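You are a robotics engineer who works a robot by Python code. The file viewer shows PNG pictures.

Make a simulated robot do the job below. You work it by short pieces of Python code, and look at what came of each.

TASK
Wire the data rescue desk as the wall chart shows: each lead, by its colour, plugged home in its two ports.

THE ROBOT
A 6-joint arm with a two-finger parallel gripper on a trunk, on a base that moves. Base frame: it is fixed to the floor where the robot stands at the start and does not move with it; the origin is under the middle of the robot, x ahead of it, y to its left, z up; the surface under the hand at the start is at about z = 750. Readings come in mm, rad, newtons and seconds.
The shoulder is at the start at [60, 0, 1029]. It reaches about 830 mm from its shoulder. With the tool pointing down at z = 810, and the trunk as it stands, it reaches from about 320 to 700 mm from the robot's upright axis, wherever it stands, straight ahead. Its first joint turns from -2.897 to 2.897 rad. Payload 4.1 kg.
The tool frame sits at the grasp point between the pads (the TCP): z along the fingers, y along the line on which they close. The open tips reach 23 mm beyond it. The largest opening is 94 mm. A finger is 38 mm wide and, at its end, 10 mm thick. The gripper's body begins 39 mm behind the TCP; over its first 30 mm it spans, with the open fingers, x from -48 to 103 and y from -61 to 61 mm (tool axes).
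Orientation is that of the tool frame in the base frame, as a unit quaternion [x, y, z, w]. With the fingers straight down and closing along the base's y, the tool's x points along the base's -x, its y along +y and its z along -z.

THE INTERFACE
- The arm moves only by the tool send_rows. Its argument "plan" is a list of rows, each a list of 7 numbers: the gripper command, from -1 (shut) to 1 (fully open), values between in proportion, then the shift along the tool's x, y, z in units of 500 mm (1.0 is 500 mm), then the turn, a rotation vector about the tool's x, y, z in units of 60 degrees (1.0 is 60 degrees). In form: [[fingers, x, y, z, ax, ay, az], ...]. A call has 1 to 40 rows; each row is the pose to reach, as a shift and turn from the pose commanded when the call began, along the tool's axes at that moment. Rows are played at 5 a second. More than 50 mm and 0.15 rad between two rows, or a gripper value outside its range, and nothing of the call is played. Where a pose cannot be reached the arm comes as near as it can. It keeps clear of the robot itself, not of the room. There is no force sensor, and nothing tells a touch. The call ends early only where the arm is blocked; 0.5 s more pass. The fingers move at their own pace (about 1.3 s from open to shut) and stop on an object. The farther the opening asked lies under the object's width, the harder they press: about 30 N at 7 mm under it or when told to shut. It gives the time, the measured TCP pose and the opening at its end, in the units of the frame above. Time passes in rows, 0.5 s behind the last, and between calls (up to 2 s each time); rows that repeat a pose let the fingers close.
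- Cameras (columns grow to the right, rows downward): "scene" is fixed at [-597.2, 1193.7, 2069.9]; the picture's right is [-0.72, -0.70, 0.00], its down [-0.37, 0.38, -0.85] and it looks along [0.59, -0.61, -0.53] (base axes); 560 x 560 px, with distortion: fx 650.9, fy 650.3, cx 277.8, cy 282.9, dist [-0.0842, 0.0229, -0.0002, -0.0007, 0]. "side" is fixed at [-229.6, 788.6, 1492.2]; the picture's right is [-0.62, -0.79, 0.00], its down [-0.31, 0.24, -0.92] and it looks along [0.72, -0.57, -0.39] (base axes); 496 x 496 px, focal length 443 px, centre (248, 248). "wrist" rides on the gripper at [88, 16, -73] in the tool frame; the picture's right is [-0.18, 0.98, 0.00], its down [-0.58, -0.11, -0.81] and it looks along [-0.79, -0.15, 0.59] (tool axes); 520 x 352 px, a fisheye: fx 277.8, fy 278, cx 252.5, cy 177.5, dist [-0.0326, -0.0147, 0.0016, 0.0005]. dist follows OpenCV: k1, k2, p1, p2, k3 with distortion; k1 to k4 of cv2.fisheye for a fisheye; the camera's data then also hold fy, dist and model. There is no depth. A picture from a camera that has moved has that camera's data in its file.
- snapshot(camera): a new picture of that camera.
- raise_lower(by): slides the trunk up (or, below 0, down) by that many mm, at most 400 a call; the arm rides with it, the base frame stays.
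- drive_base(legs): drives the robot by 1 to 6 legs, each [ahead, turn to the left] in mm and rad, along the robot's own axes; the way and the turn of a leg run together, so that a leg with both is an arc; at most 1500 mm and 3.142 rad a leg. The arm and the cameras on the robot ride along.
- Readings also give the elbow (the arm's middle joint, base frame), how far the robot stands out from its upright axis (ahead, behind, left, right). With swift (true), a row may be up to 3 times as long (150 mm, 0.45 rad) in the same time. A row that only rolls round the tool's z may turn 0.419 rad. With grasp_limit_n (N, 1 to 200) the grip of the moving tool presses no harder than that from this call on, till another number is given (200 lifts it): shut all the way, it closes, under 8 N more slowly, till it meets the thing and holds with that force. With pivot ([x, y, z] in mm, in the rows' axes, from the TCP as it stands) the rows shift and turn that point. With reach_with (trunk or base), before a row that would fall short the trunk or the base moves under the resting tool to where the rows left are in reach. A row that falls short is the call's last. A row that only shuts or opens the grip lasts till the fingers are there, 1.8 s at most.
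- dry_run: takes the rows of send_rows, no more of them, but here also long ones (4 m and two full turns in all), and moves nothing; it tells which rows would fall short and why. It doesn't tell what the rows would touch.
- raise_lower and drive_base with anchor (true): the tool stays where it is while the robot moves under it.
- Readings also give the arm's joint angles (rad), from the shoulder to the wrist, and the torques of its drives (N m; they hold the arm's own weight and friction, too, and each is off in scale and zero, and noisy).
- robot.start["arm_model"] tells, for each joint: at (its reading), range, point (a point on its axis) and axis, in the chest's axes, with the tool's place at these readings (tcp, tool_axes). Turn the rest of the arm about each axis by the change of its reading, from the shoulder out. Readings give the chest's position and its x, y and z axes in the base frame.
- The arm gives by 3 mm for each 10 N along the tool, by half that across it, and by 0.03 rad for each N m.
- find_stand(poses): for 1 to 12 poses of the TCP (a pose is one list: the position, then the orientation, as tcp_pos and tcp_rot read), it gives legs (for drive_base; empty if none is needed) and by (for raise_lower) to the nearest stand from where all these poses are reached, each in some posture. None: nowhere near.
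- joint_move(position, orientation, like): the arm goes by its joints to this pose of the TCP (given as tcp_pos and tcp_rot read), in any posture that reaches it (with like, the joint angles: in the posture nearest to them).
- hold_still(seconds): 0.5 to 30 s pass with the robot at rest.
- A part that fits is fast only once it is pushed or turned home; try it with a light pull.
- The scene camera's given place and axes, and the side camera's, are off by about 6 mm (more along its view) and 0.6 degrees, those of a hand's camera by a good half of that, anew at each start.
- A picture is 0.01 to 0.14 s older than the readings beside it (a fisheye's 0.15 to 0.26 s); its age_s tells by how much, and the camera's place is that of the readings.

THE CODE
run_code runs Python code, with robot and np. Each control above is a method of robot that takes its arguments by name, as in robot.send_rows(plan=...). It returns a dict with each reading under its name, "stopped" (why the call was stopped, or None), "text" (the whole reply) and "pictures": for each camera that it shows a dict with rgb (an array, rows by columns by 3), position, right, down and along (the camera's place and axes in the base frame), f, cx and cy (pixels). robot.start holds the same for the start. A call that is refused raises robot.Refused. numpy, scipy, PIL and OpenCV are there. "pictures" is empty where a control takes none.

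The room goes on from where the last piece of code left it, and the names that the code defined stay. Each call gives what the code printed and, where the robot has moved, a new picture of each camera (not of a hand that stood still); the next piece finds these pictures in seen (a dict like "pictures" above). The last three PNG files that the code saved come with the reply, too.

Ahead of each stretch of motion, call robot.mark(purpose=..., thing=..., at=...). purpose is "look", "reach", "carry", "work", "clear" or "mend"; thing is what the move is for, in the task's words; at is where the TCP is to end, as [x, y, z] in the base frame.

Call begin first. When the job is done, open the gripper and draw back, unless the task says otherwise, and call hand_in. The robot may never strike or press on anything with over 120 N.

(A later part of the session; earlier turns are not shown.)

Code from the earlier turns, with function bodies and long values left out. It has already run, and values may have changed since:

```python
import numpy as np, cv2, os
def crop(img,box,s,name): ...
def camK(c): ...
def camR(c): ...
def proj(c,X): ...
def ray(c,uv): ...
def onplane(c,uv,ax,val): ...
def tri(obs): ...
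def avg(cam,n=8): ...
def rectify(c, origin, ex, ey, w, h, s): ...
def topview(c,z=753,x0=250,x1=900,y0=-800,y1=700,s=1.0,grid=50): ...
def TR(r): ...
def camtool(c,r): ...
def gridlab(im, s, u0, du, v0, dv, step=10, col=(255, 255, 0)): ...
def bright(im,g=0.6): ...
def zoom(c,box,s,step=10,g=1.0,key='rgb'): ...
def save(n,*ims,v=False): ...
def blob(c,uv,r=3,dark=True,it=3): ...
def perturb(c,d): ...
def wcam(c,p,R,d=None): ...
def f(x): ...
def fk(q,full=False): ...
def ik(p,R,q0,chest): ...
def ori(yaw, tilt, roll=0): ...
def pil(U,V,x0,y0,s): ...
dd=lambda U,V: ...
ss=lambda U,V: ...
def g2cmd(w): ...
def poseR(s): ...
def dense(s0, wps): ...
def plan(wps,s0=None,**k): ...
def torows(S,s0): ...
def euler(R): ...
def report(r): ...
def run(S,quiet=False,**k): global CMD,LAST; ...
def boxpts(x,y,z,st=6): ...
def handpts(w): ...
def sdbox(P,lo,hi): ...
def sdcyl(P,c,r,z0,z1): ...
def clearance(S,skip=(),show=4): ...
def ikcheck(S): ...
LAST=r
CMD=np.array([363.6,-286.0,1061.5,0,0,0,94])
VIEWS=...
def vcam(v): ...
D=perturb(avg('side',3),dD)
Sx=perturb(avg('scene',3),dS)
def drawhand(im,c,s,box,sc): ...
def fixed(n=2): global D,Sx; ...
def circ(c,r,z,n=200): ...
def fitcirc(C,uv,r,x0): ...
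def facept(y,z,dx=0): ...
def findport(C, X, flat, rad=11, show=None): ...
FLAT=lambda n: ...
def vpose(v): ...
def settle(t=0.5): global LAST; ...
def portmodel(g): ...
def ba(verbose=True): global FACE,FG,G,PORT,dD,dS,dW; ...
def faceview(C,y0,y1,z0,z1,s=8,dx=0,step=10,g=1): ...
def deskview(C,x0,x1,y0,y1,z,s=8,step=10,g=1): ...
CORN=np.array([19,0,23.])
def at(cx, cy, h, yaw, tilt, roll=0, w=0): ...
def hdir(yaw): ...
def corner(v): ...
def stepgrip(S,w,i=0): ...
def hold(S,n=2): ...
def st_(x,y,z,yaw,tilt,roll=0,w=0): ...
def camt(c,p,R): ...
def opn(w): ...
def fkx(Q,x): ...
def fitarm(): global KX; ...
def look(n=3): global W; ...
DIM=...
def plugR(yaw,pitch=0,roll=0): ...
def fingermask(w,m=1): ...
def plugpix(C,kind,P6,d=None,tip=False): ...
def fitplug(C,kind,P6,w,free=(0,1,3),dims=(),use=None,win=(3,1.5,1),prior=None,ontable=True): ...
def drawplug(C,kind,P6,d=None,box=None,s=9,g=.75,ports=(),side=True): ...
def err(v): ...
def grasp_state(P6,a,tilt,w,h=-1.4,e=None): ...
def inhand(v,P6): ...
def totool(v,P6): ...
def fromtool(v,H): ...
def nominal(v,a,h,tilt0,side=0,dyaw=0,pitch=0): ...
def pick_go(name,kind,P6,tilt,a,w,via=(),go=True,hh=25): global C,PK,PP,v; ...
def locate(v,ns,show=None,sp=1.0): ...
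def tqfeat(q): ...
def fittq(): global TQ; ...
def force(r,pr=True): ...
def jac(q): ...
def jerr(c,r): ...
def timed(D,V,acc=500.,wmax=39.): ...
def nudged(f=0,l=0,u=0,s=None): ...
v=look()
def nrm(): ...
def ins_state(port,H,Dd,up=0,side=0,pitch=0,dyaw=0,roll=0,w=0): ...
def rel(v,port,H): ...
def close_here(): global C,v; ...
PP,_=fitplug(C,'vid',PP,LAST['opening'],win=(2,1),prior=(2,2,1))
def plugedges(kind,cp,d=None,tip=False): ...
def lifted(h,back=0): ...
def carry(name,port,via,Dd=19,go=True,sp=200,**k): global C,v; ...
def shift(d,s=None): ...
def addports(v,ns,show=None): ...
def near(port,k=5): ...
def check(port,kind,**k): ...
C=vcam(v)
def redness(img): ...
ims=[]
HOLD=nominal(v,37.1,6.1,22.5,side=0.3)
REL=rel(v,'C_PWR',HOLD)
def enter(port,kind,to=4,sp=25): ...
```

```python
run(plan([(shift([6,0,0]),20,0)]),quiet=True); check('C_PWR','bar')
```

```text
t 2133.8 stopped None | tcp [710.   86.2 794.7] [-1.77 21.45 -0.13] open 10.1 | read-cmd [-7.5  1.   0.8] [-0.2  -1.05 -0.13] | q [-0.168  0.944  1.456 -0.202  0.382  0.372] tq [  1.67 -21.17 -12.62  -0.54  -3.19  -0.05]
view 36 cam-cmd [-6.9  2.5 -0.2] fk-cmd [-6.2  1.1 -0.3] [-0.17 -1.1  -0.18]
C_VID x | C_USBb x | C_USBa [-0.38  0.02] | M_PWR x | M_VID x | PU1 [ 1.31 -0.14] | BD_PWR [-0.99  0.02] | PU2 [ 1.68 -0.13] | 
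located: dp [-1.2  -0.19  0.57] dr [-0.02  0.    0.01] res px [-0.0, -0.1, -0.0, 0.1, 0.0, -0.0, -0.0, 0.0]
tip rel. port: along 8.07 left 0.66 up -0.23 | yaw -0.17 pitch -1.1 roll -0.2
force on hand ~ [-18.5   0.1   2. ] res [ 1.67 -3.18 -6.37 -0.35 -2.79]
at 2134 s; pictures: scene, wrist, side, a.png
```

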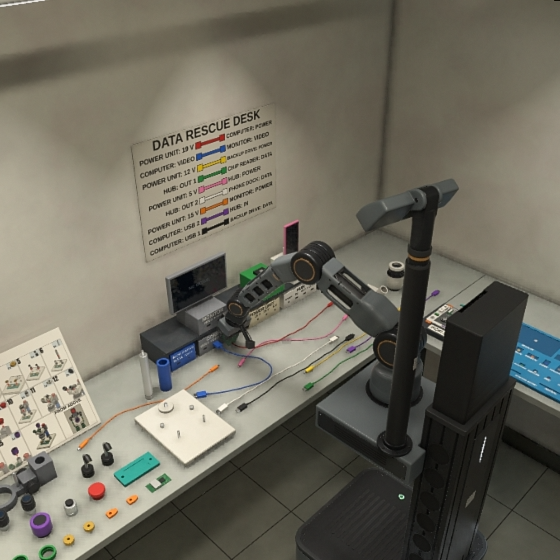

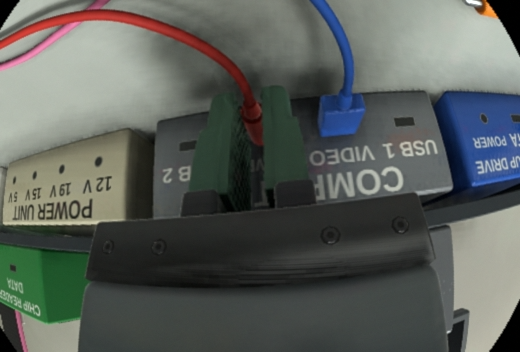

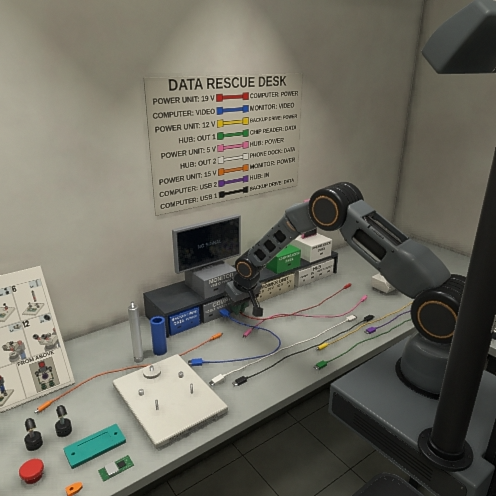

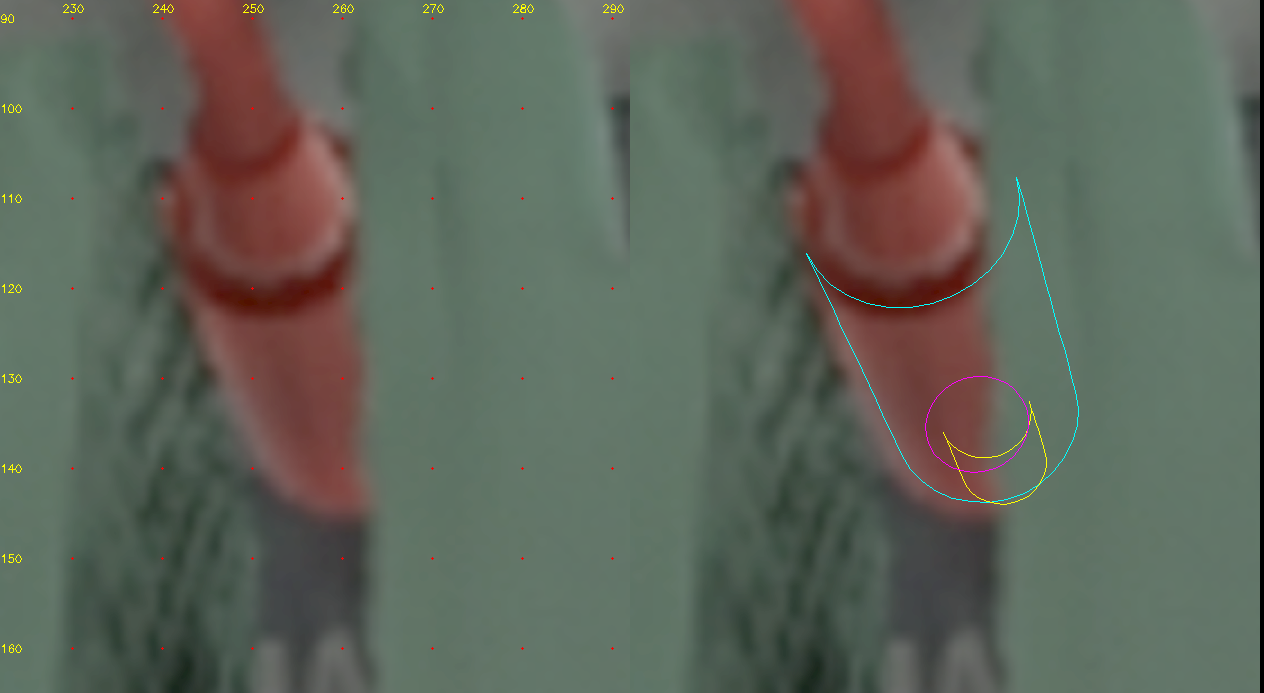

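```python
run([shift([2.5,-.5,0])],quiet=True); check('C_PWR','bar')
a1=REL[0]
run(plan([(shift([-12.3,0,0]),30,0)]),quiet=True); check('C_PWR','bar')
```

```text
t 2134.9 stopped None | tcp [710.3  86.1 794.6] [-1.55 21.09 -0.18] open 9.7 | read-cmd [-9.7  1.5  0.7] [ 0.03 -1.41 -0.18] | q [-0.168  0.948  1.447 -0.19   0.393  0.356] tq [ 3.320e+00 -2.211e+01 -1.463e+01 -8.200e-01 -4.180e+00 -1.000e-02]
view 37 cam-cmd [-8.9  2.5  0. ] fk-cmd [-8.1  2.2 -0.6] [ 0.09 -1.5  -0.21]
C_VID x | C_USBb x | C_USBa [ 0.37 -0.2 ] | M_PWR x | M_VID x | PU1 [2.5  0.02] | BD_PWR [-0.05 -0.33] | PU2 [3.12 0.07] | 
located: dp [-1.46 -1.07  0.76] dr [ 0.03 -0.   -0.03] res px [0.1, 0.0, -0.0, -0.1, -0.1, 0.1, -0.1, -0.1]
tip rel. port: along 8.22 left 0.48 up -0.59 | yaw 0.06 pitch -1.5 roll -0.18
force on hand ~ [-25.5   1.9   3.3] res [ 3.32 -4.07 -8.37 -0.63 -3.79]
t 2136.3 stopped None | tcp [708.5  85.9 795.2] [-1.53 22.96 -0.04] open 10.2 | read-cmd [0.8 0.9 1.3] [ 0.05  0.46 -0.04] | q [-0.168  0.927  1.492 -0.229  0.335  0.394] tq [  0.04 -17.33  -3.45  -0.19   0.91   0.04]
view 38 cam-cmd [2.5 0.4 0.9] fk-cmd [1.4 1.  1.5] [ 0.19  0.54 -0.  ]
C_VID x | C_USBb x | C_USBa [0.69 0.47] | M_PWR x | M_VID x | PU1 [0.32 0.85] | BD_PWR [1.03 0.31] | PU2 [0.43 0.96] | 
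located: dp [ 0.27 -0.56 -0.74] dr [ 0.07 -0.   -0.03] res px [0.0, 0.1, 0.0, -0.1, -0.1, 0.1, -0.1, -0.1]
tip rel. port: along 8.02 left 0.23 up 1.31 | yaw 0.16 pitch 0.54 roll 0.07
force on hand ~ [ 9.3  1.5 -2.9] res [ 0.04  0.49  2.76 -0.01  1.34]
at 2136 s; pictures: scene, wrist, side, a.png
```

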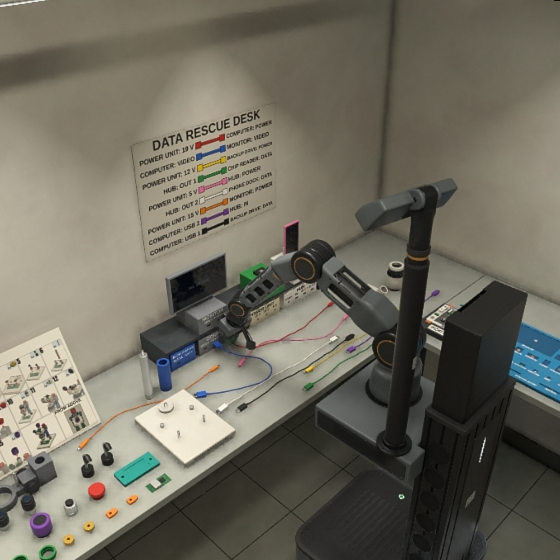

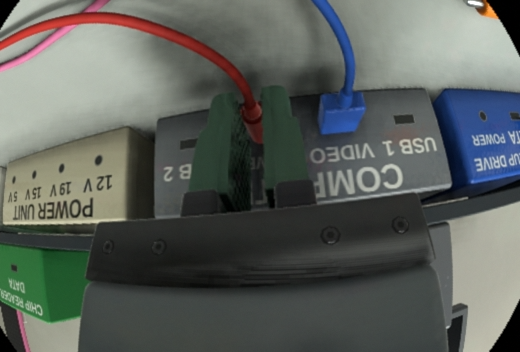

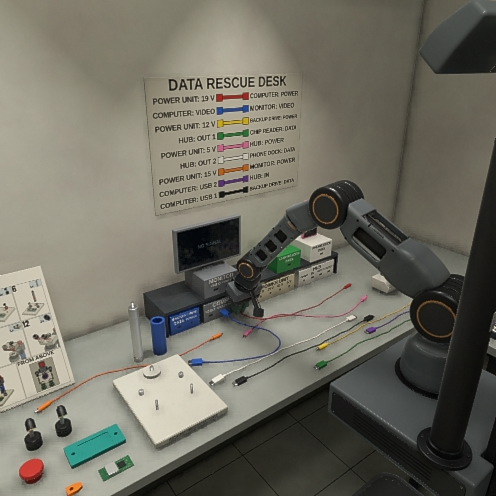

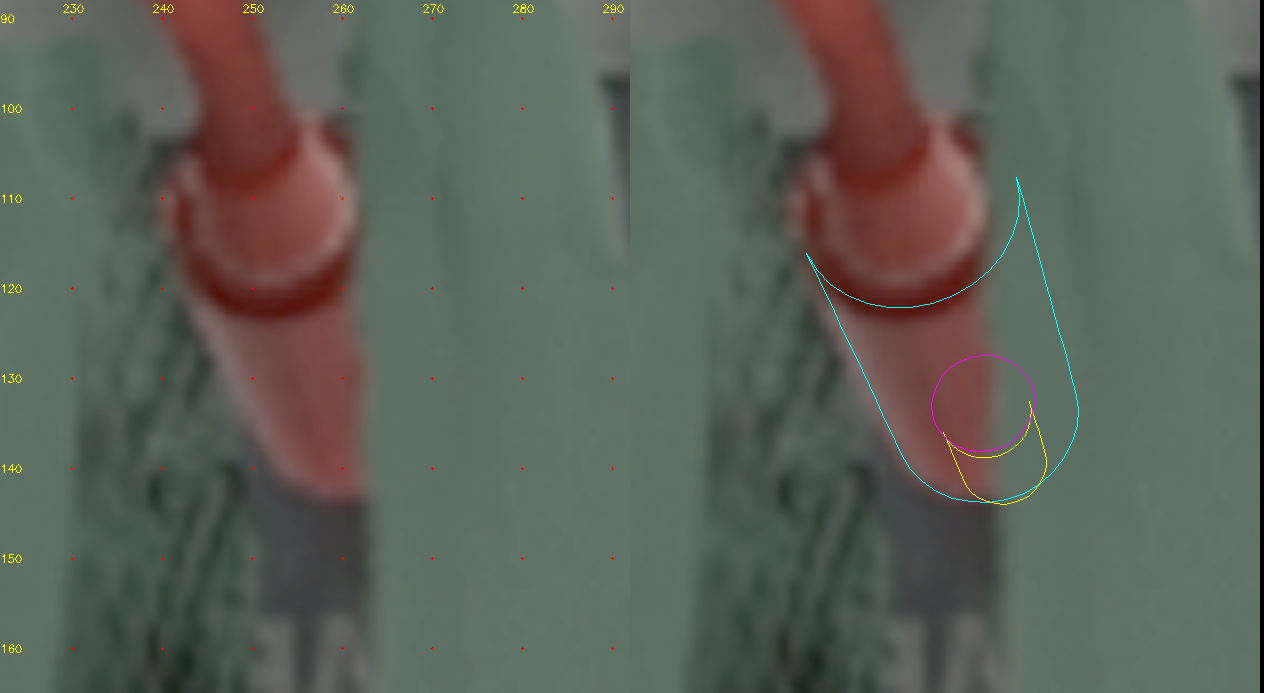

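```python
def both(x,y,r=45,s=7,z=756,cams=None):
    return [deskview(c,x-r,x+r,y-r,y+r,z,s,10,.8) for c in (cams or (D,Sx))]
fixed(4); save('a.png',*both(645,-350))
```

```text
at 2136 s; pictures: a.png
```

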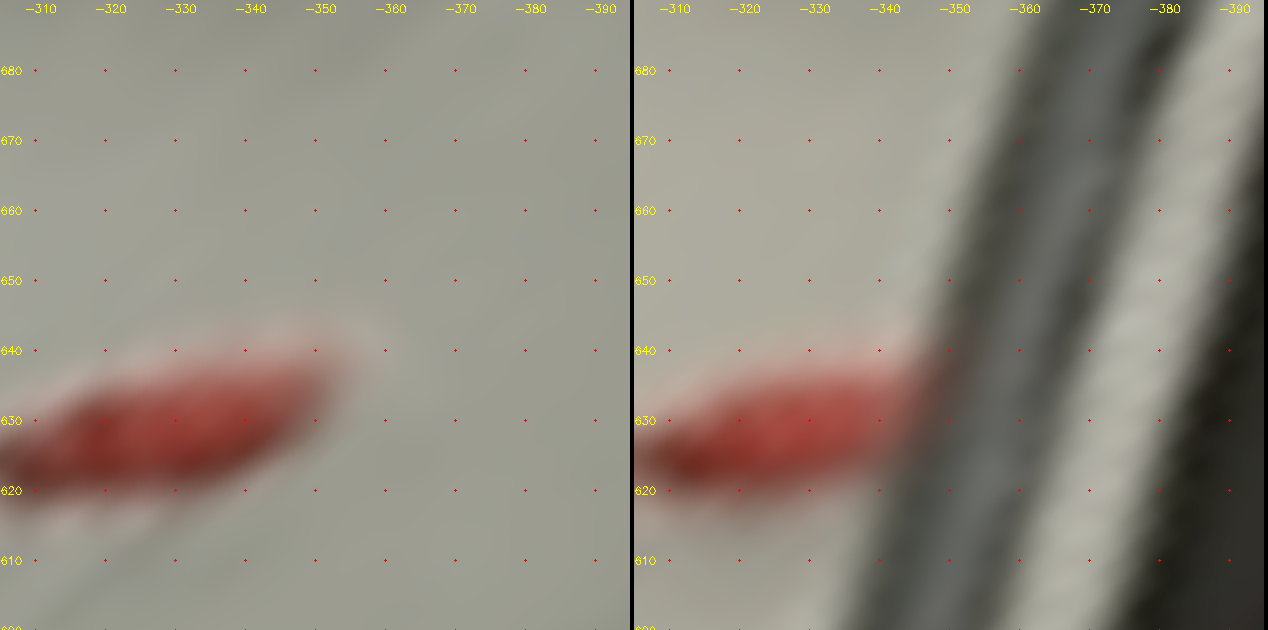

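```python
save('a.png',*both(600,-300,90,3.6))
save('b.png',bright(topview(D,754,330,800,-520,420,1.5),.85))
```

```text
at 2136 s; pictures: a.png, b.png
```

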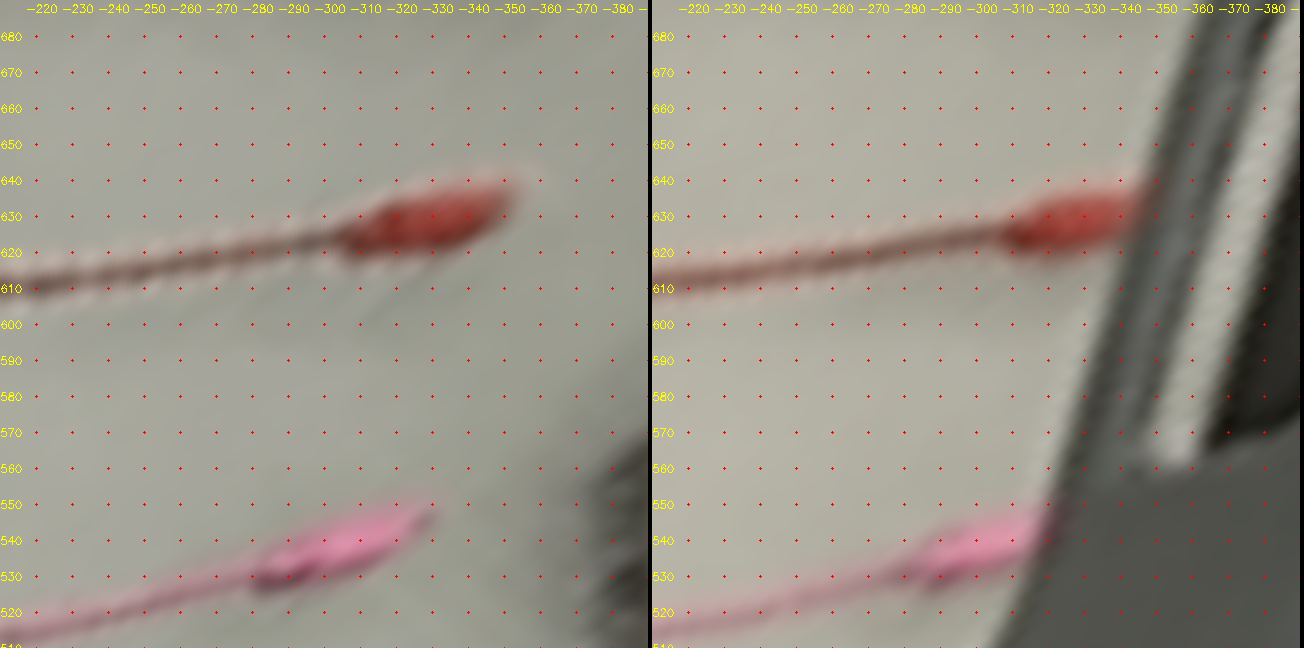

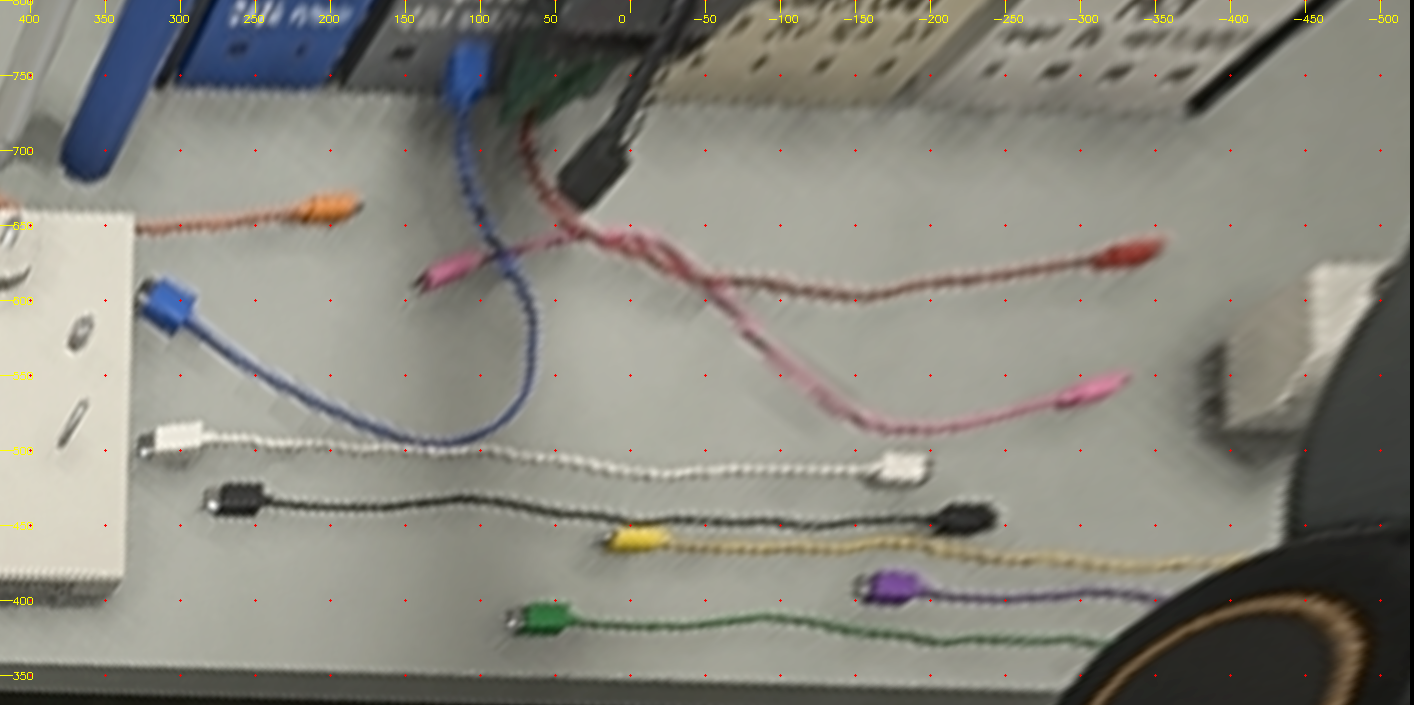

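```python
from scipy.ndimage import map_coordinates
def coarse(C,kind,P6,w,R=7,Y=9):
    img=np.sqrt(np.clip(cv2.GaussianBlur(C['rgbf'],(0,0),1.0),0,None)+4).astype(np.float32); M=fingermask(w)
    gx=cv2.Sobel(img,-1,1,0)/8; gy=cv2.Sobel(img,-1,0,1)/8; best=(-1,None)
    def pts(P_):
        E=plugpix(C,kind,P_,DIM[kind]); U=np.vstack([e[1:-1] for n,e in E]); T=np.vstack([e[2:]-e[:-2] for n,e in E]); T/=np.linalg.norm(T,axis=1,keepdims=True)+1e-9
        return U,np.c_[-T[:,1],T[:,0]]
    for dy in np.arange(-Y,Y+.1,3):
        P_=np.array(P6,float); P_[3]+=dy; U,N=pts(P_); Ux=pts(P_+[1,0,0,0,0,0])[0]; Uy=pts(P_+[0,1,0,0,0,0])[0]
        if len(Ux)!=len(U) or len(Uy)!=len(U): continue
        for a in np.arange(-R,R+.1,.5):
            for b in np.arange(-R,R+.1,.5):
                Q=np.clip(np.round(U+a*(Ux-U)+b*(Uy-U)).astype(int),0,[519,351]); g=np.linalg.norm(gx[Q[:,1],Q[:,0]]*N[:,:1]+gy[Q[:,1],Q[:,0]]*N[:,1:],axis=1)
                s=(np.minimum(g,1.2)*(M[Q[:,1],Q[:,0]]==0)).mean()*(1-.001*(a*a+b*b))
                if s>best[0]: best=(s,P_+[a,b,0,0,0,0])
    return best[1]
def hover(name,kind,P6,tilt,a,w,via=(),go=True,hh=22):
    global v,C,PP,PK
    P6=np.array(P6,float); g=grasp_state(P6,a,tilt,w,h=-1.7); hv=g.copy(); hv[2]+=hh; hv[:3]-=3*hdir(P6[3])
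    S=stepgrip(plan(list(via)+[(hv,200,0)]),w); cl=clearance(np.vstack([S,g]),skip=('table',)); e=ikcheck(np.vstack([S,g]))
    PK=dict(name=name,kind=kind,tilt=tilt,a=a,w=w)
    if not go: return S
    assert e<1 and cl>0
    robot.mark(purpose='reach',thing=name,at=g[:3].tolist()); run(S,quiet=True); settle(); v=look(); C=vcam(v)
    PP,_=fitplug(C,kind,coarse(C,kind,P6,w),w,win=(2,1.5,1)); print('moved',np.round(PP-P6,1)[[0,1,3]]); save('a.png',drawplug(C,kind,PP,s=9))
def letgo(w,h=34,back=12):
    robot.mark(purpose='clear',thing=PK['name'],at=lifted(h,back)[:3].tolist()); run([opn(w)],quiet=True); return (lifted(h,back),110,14)
P0=[631.7,-344.8,755.9,-81,0,0]
via=[(stepgrip([lifted(34,12)],24)[0],110,14),(st_(650,-150,850,-45,14,0,24),220,50)]
hover('red lead','bar',P0,12,39,24,via=via,go=False)
```

```text
clear: [(('finger', 'lower'), 8.1, 0), (('bulge', 'monbase'), 10.0, 0), (('finger', 'shelf'), 14.7, 1), (('finger', 'monbase'), 24.5, 1)] rows 15
ik err 0.0 qmin [-0.17  0.75  1.2  -0.27  0.35  0.39] qmax [ 0.52  1.08  1.64 -0.22  0.76  1.06] maxstep [0.07 0.06 0.09 0.03 0.05 0.08]
at 2136 s; pictures: none, as the robot has not moved
```

```python
via=[letgo(24),(st_(650,-150,850,-45,14,0,24),220,50)]
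hover('red lead','bar',P0,12,39,24,via=via)
fixed(3); save('b.png',zoom(D,(205,285,275,335),14,0,.7))
```

```text
clear: [(('finger', 'lower'), 8.1, 0), (('bulge', 'monbase'), 10.0, 0), (('finger', 'shelf'), 14.7, 1), (('finger', 'monbase'), 24.5, 1)] rows 15
ik err 0.0 qmin [-0.17  0.75  1.2  -0.27  0.35  0.39] qmax [ 0.52  1.09  1.64 -0.22  0.76  1.06] maxstep [0.07 0.06 0.09 0.03 0.05 0.08]
t 2140.7 stopped None | tcp [ 628.2 -319.1  797.5] [-8.103e+01  1.197e+01 -4.000e-02] open 24.2 | read-cmd [ 0.9 -2.2  0.4] [-0.03 -0.03 -0.04] | q [ 0.517  1.037  1.22  -0.236  0.768  1.058] tq [  0.04 -19.36  -6.41  -0.31  -0.11  -0.03]
view 39 cam-cmd [-0.7 -1.9  0.1] fk-cmd [-0.2 -1.8  0.8] [-0.03 -0.07  0.  ]
plug [ 629.77 -341.53  755.9   -83.63    0.      0.  ] {} {'sidea': (10, 0.01), 'sideb': (12, 0.09), 'rear': (13, -0.29), 'front': (14, 0.3)}
moved [-1.9  3.3 -2.6]
at 2141 s; pictures: scene, wrist, side, a.png, b.png
```

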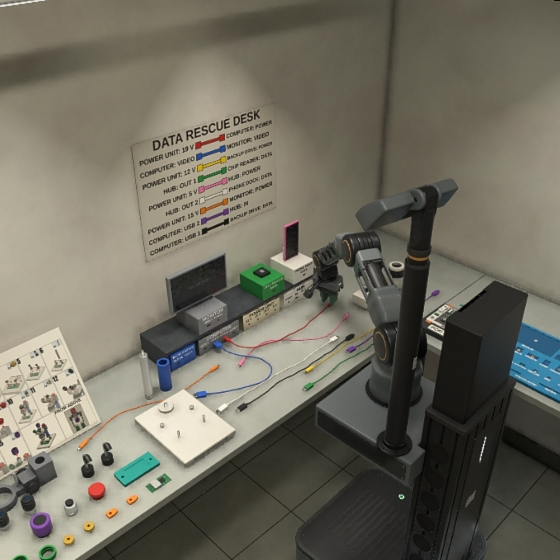

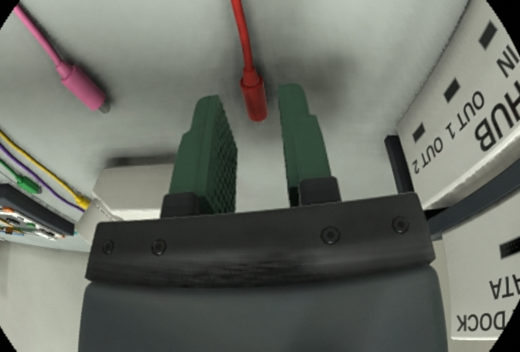

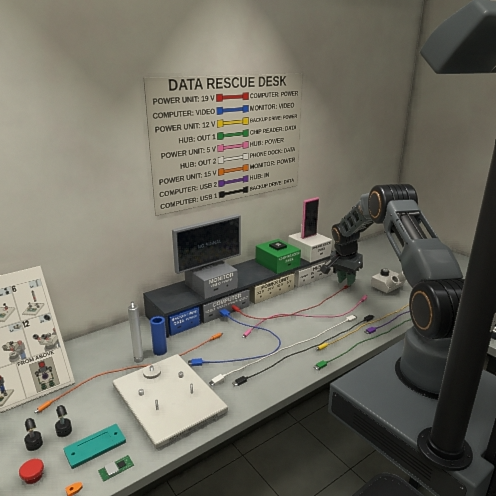

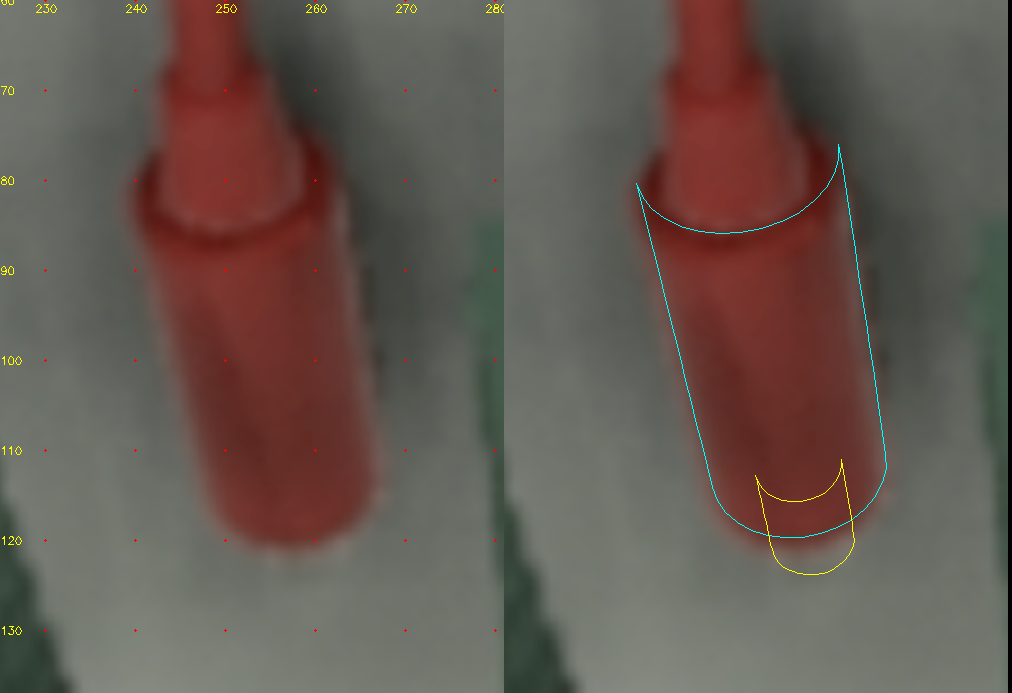

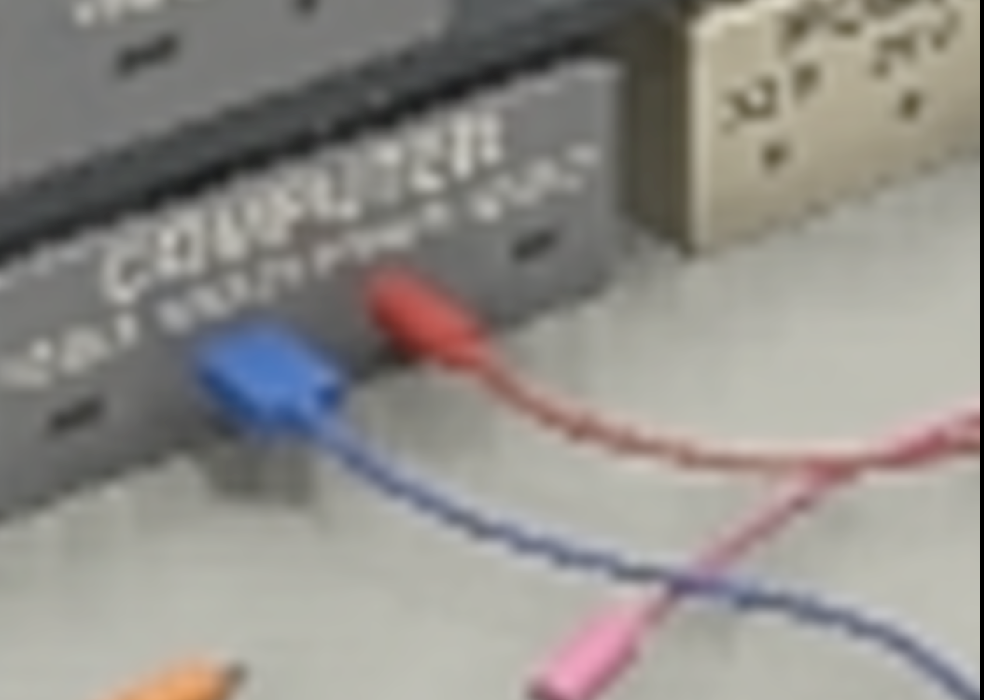

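```python
def descend(P6=None,close=True,lo=-.7,hi=1.8):
    global v,C,PP,HOLD,AH
    P6=PP if P6 is None else np.array(P6,float); k=PK
    g=grasp_state(P6,k['a'],k['tilt'],k['w'],h=-1.5,e=vpose(v)[0]-CMD[:3])
    robot.mark(purpose='reach',thing=k['name'],at=g[:3].tolist()); run(plan([(g,60,0)]),quiet=True); settle(); v=look(); C=vcam(v)
    PP,_=fitplug(C,k['kind'],P6,k['w'],win=(2,1.5,1)); AH=ah(v,PP); save('a.png',drawplug(C,k['kind'],PP,s=9))
    if close and lo<AH[0]-k['a']<hi and abs(AH[1])<3: grab()
def ah(v,P6):
    p,R=vpose(v); c=p+R@CORN; e=euler(R); hd=hdir(e[0]); d=P6[:3]-c; o=np.array([d@hd,d@np.array([-hd[1],hd[0],0]),d[2],e[1],(P6[3]-e[0]+180)%360-180]); print('a,side,h,tilt,dyaw',np.round(o,2),'corner z',c[2].round(2)); return o
def grab():
    global HOLD,AH
    k=PK; a0=drawplug(C,k['kind'],PP,s=8,side=False,box=(225,85,290,160)); close_here(); AH=ah(v,PP); HOLD=nominal(v,AH[0],AH[2],AH[3])
    save('a.png',a0,drawplug(C,k['kind'],fromtool(v,HOLD),s=8,box=(225,85,290,160)))
descend(np.r_[PP[:3]+1.1*hdir(PP[3]),PP[3:]])
```

```text
t 2142.1 stopped None | tcp [ 626.3 -317.6  777.4] [-83.65  11.95  -0.09] open 24.2 | read-cmd [-1.  -1.2  2.1] [-0.02 -0.05 -0.09] | q [ 0.515  1.084  1.197 -0.248  0.754  1.117] tq [  0.22 -19.37  -6.43  -0.3   -0.08  -0.05]
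view 40 cam-cmd [-1.5 -0.3  2.2] fk-cmd [-0.4 -2.   2.2] [-0.01 -0.11 -0.01]
plug [ 629.76 -341.93  755.9   -84.46    0.      0.  ] {} {'sidea': (12, 0.11), 'sideb': (12, -0.01), 'rear': (12, -0.37), 'front': (14, 0.36)}
a,side,h,tilt,dyaw [37.59  0.24  4.82 11.89 -0.82] corner z 751.08
at 2142 s; pictures: scene, wrist, side, a.png
```

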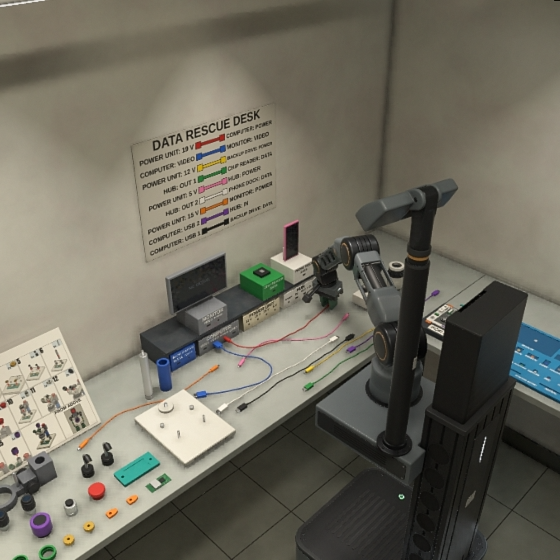

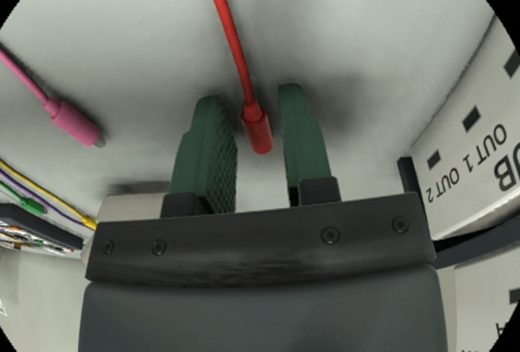

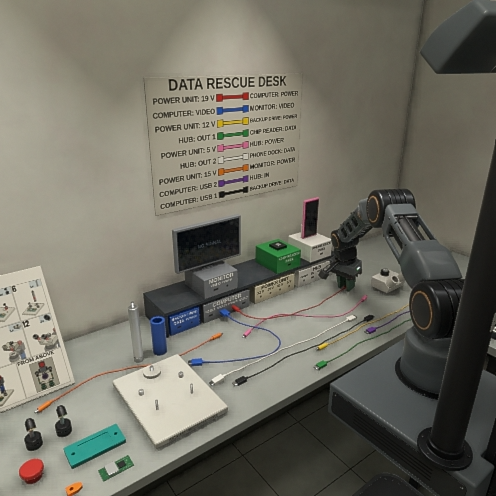

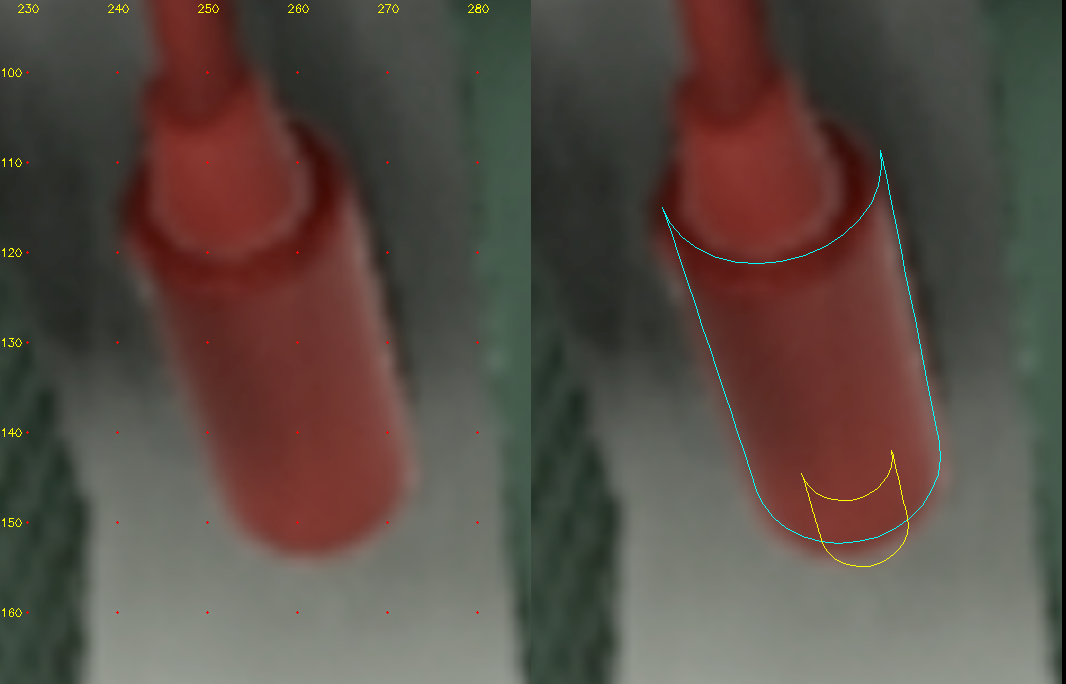

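```python
_fp=fitplug
def fitplug(C,kind,P6,w,**k):
    if kind=='bar' and 'use' not in k: k['use']=('sidea','sideb','front')
    return _fp(C,kind,P6,w,**k)
PP,_=fitplug(C,'bar',PP,24,win=(2.5,1.5,1)); ah(v,PP); force(LAST)
locate(v,['H_IN','H_O1','H_O2','DOCK']); C=vcam(v); PP,_=fitplug(C,'bar',PP,24,win=(2.5,1.5,1)); ah(v,PP)
save('a.png',drawplug(C,'bar',PP,s=9))
```

```text
plug [ 629.76 -342.99  755.9   -84.8     0.      0.  ] {} {'sidea': (12, 0.05), 'sideb': (12, 0.04), 'front': (14, -0.07)}
a,side,h,tilt,dyaw [38.64  0.13  4.82 11.89 -1.16] corner z 751.08
force on hand ~ [ 0.2 -0.  -0.4] res [ 0.22 -0.29 -0.02  0.12 -0.  ]
H_O1 [-0.49  0.81] | H_O2 [-0.66  0.79] | 
located: dp [ 0.25  0.31 -0.93] dr [0. 0. 0.] res px [-0.0, 0.0, 0.0, -0.0]
plug [ 630.05 -341.01  755.9   -84.64    0.      0.  ] {} {'sidea': (11, 0.04), 'sideb': (12, 0.1), 'front': (14, -0.1)}
a,side,h,tilt,dyaw [36.99  0.36  5.75 11.89 -1.01] corner z 750.15
at 2142 s; pictures: a.png
```

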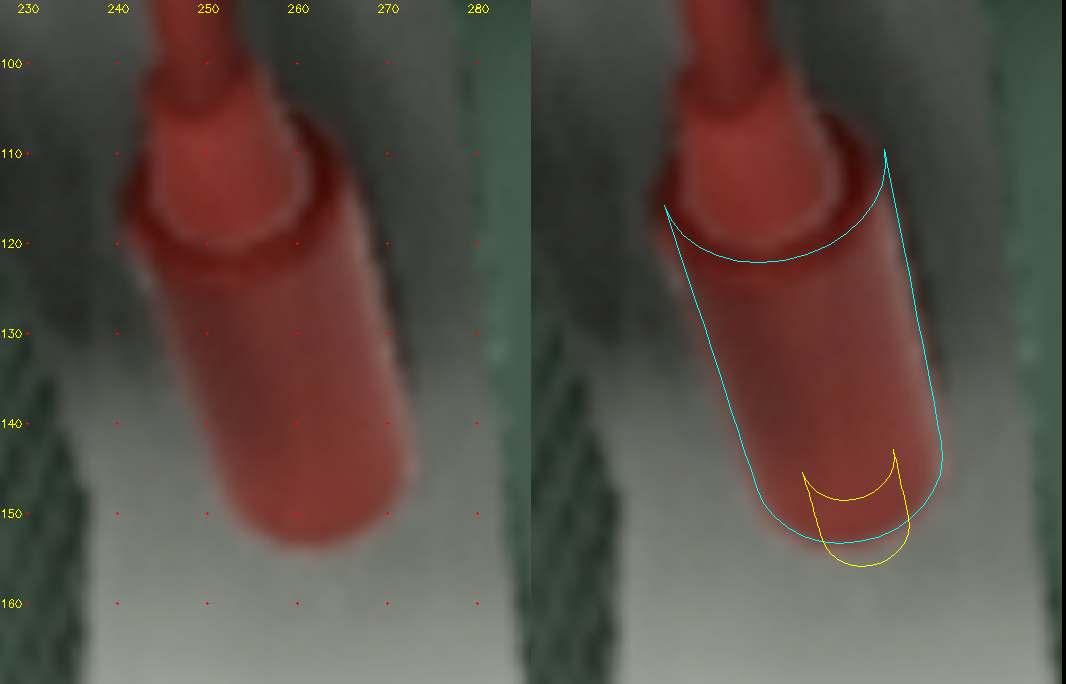

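```python
DZ=v['dp'].copy()
s=nudged(-1.6,.2); s[6]=0
def closeto(s):
    global v,C,HOLD,AH
    dp=v.get('dp',np.zeros(3)); k=PK; a0=drawplug(C,k['kind'],PP,s=8,side=False,box=(225,85,290,165))
    o=s.copy(); o[6]=CMD[6]
    run([s] if np.allclose(o,CMD) else [o,s],quiet=True); settle(); v=look(); v['dp']=dp; C=vcam(v)
    AH=ah(v,PP); HOLD=nominal(v,AH[0],AH[2],AH[3])
    save('a.png',a0,drawplug(C,k['kind'],fromtool(v,HOLD),s=8,box=(225,85,290,165)))
closeto(s)
```

```text
t 2143.5 stopped None | tcp [ 626.7 -316.4  775.9] [-8.356e+01  1.179e+01  7.000e-02] open 10.0 | read-cmd [-0.6 -1.7  0.6] [ 0.07 -0.21  0.07] | q [ 0.513  1.08   1.208 -0.248  0.747  1.121] tq [  0.56 -17.81  -5.73  -0.36   0.16  -0.02]
view 41 cam-cmd [-1.  -0.2  0.5] fk-cmd [-1.2 -1.5  1.3] [-0.05 -0.17  0.06]
a,side,h,tilt,dyaw [39.18  0.94  6.54 11.83 -0.97] corner z 749.36
at 2144 s; pictures: scene, wrist, side, a.png
```

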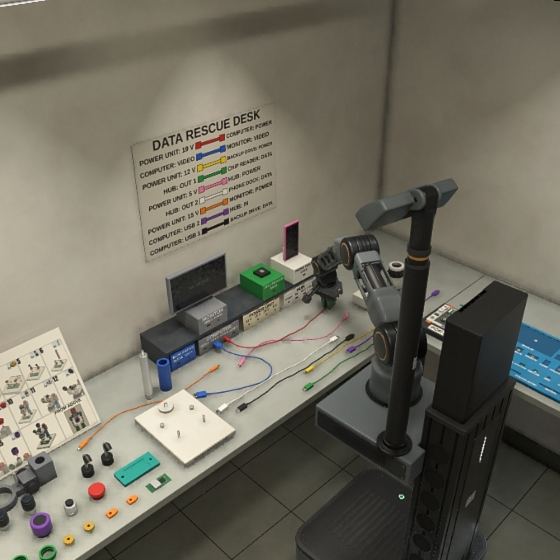

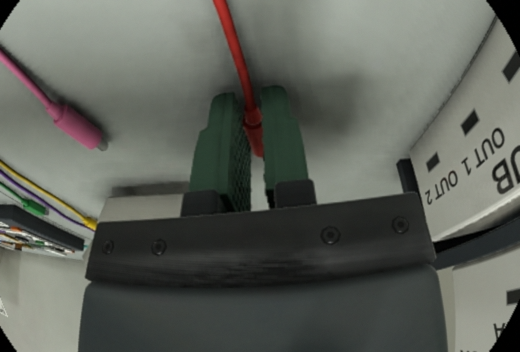

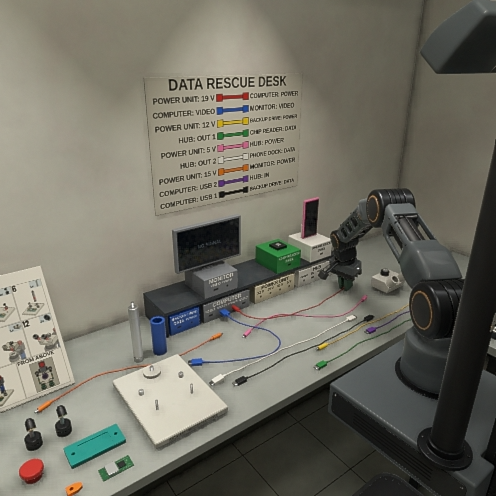

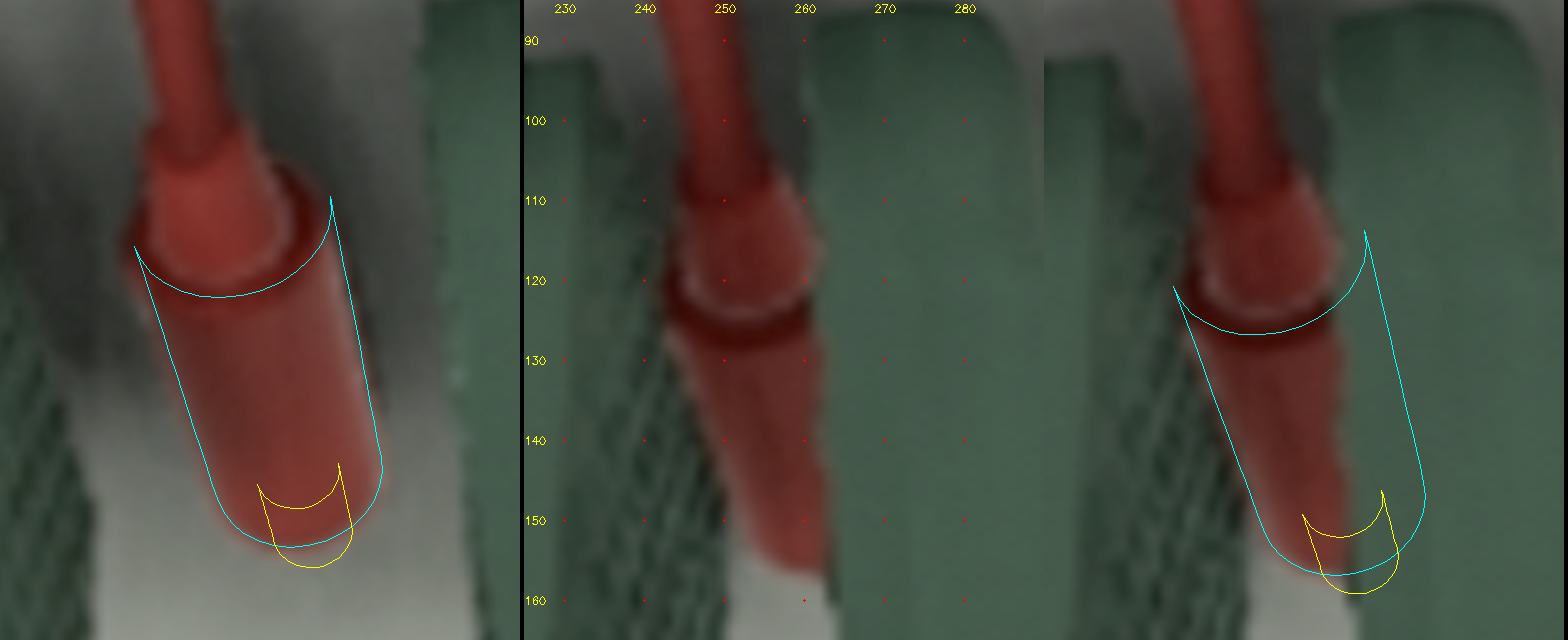

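```python
def arrive(port,via,Dd=16,sp=170,box=(222,92,292,169),**k):
    global C,REL
    carry(PK['name'],port,via,Dd=Dd,sp=sp,**k); locate(v,near(port)); C=vcam(v); REL=rel(v,port,HOLD); force(LAST)
    save('a.png',drawplug(C,PK['kind'],fromtool(v,HOLD),box=box,s=9,g=.55,ports=[port]))
    fixed(2); save('b.png',zoom(D,(130,255,400,410),5,0,.85))
HOLD=nominal(v,40.5,5.8,11.83,pitch=-.7)
via=[(st_(623,-305,802,-72,12),110,14),(st_(608,-200,808,-25,12),170,40),(st_(635,-85,805,-4,12),170,25)]
carry('red lead','PU2',via,Dd=16,go=False); clearance([ins_state('PU2',HOLD,0)])
arrive('PU2',via)
```

```text
clear: [(('finger', 'table'), 1.4, 0), (('bulge', 'shelf'), 17.0, 15), (('bulge', 'chip'), 17.4, 15), (('finger', 'lower'), 19.4, 15)] rows 16
ik err 0.0 qmin [ 0.12  0.78  1.22 -0.25  0.44 -0.14] qmax [0.51 1.07 1.71 0.05 0.74 1.1 ] maxstep [0.06 0.06 0.1  0.04 0.05 0.14]
clear: [(('finger', 'lower'), 3.4, 0), (('rail', 'shelf'), 6.8, 0), (('finger', 'shelf'), 9.6, 0), (('wrist', 'chip'), 10.2, 0)] rows 1
clear: [(('finger', 'table'), 1.5, 0), (('bulge', 'shelf'), 17.0, 15), (('bulge', 'chip'), 17.4, 15), (('finger', 'lower'), 19.4, 15)] rows 16
ik err 0.0 qmin [ 0.12  0.78  1.22 -0.25  0.44 -0.14] qmax [0.51 1.07 1.71 0.05 0.74 1.1 ] maxstep [0.06 0.06 0.1  0.04 0.05 0.14]
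t 2147.7 stopped None | tcp [691.1 -66.  792.3] [-1.83 12.74  0.09] open 10.0 | read-cmd [-0.8 -1.3  0.7] [-0.26  0.21  0.09] | q [ 0.122  0.934  1.449  0.042  0.536 -0.124] tq [ 1.700e-01 -1.799e+01 -6.150e+00 -1.400e-01 -2.300e-01  1.000e-02]
view 42 cam-cmd [-0.2  0.2  1.2] fk-cmd [-0.2 -0.5  1.4] [-0.23  0.3   0.07]
PU3 x | PU1 [-0.16  1.04] | PU4 [0.27 1.03] | C_USBb [-0.09  1.11] | CHIP x | C_PWR x | H_PWR [0.37 1.01] | 
located: dp [-0.32  0.01 -0.88] dr [-0.01  0.   -0.  ] res px [0.2, 0.0, -0.1, 0.0, -0.2, -0.1, 0.0, 0.0]
tip rel. port: along -7.44 left -0.67 up 0.68 | yaw -0.24 pitch 0.3 roll 0.06
force on hand ~ [ 0.   0.3 -0.3] res [ 0.17 -0.17 -0.14 -0.04 -0.01]
at 2148 s; pictures: scene, wrist, side, a.png, b.png
```

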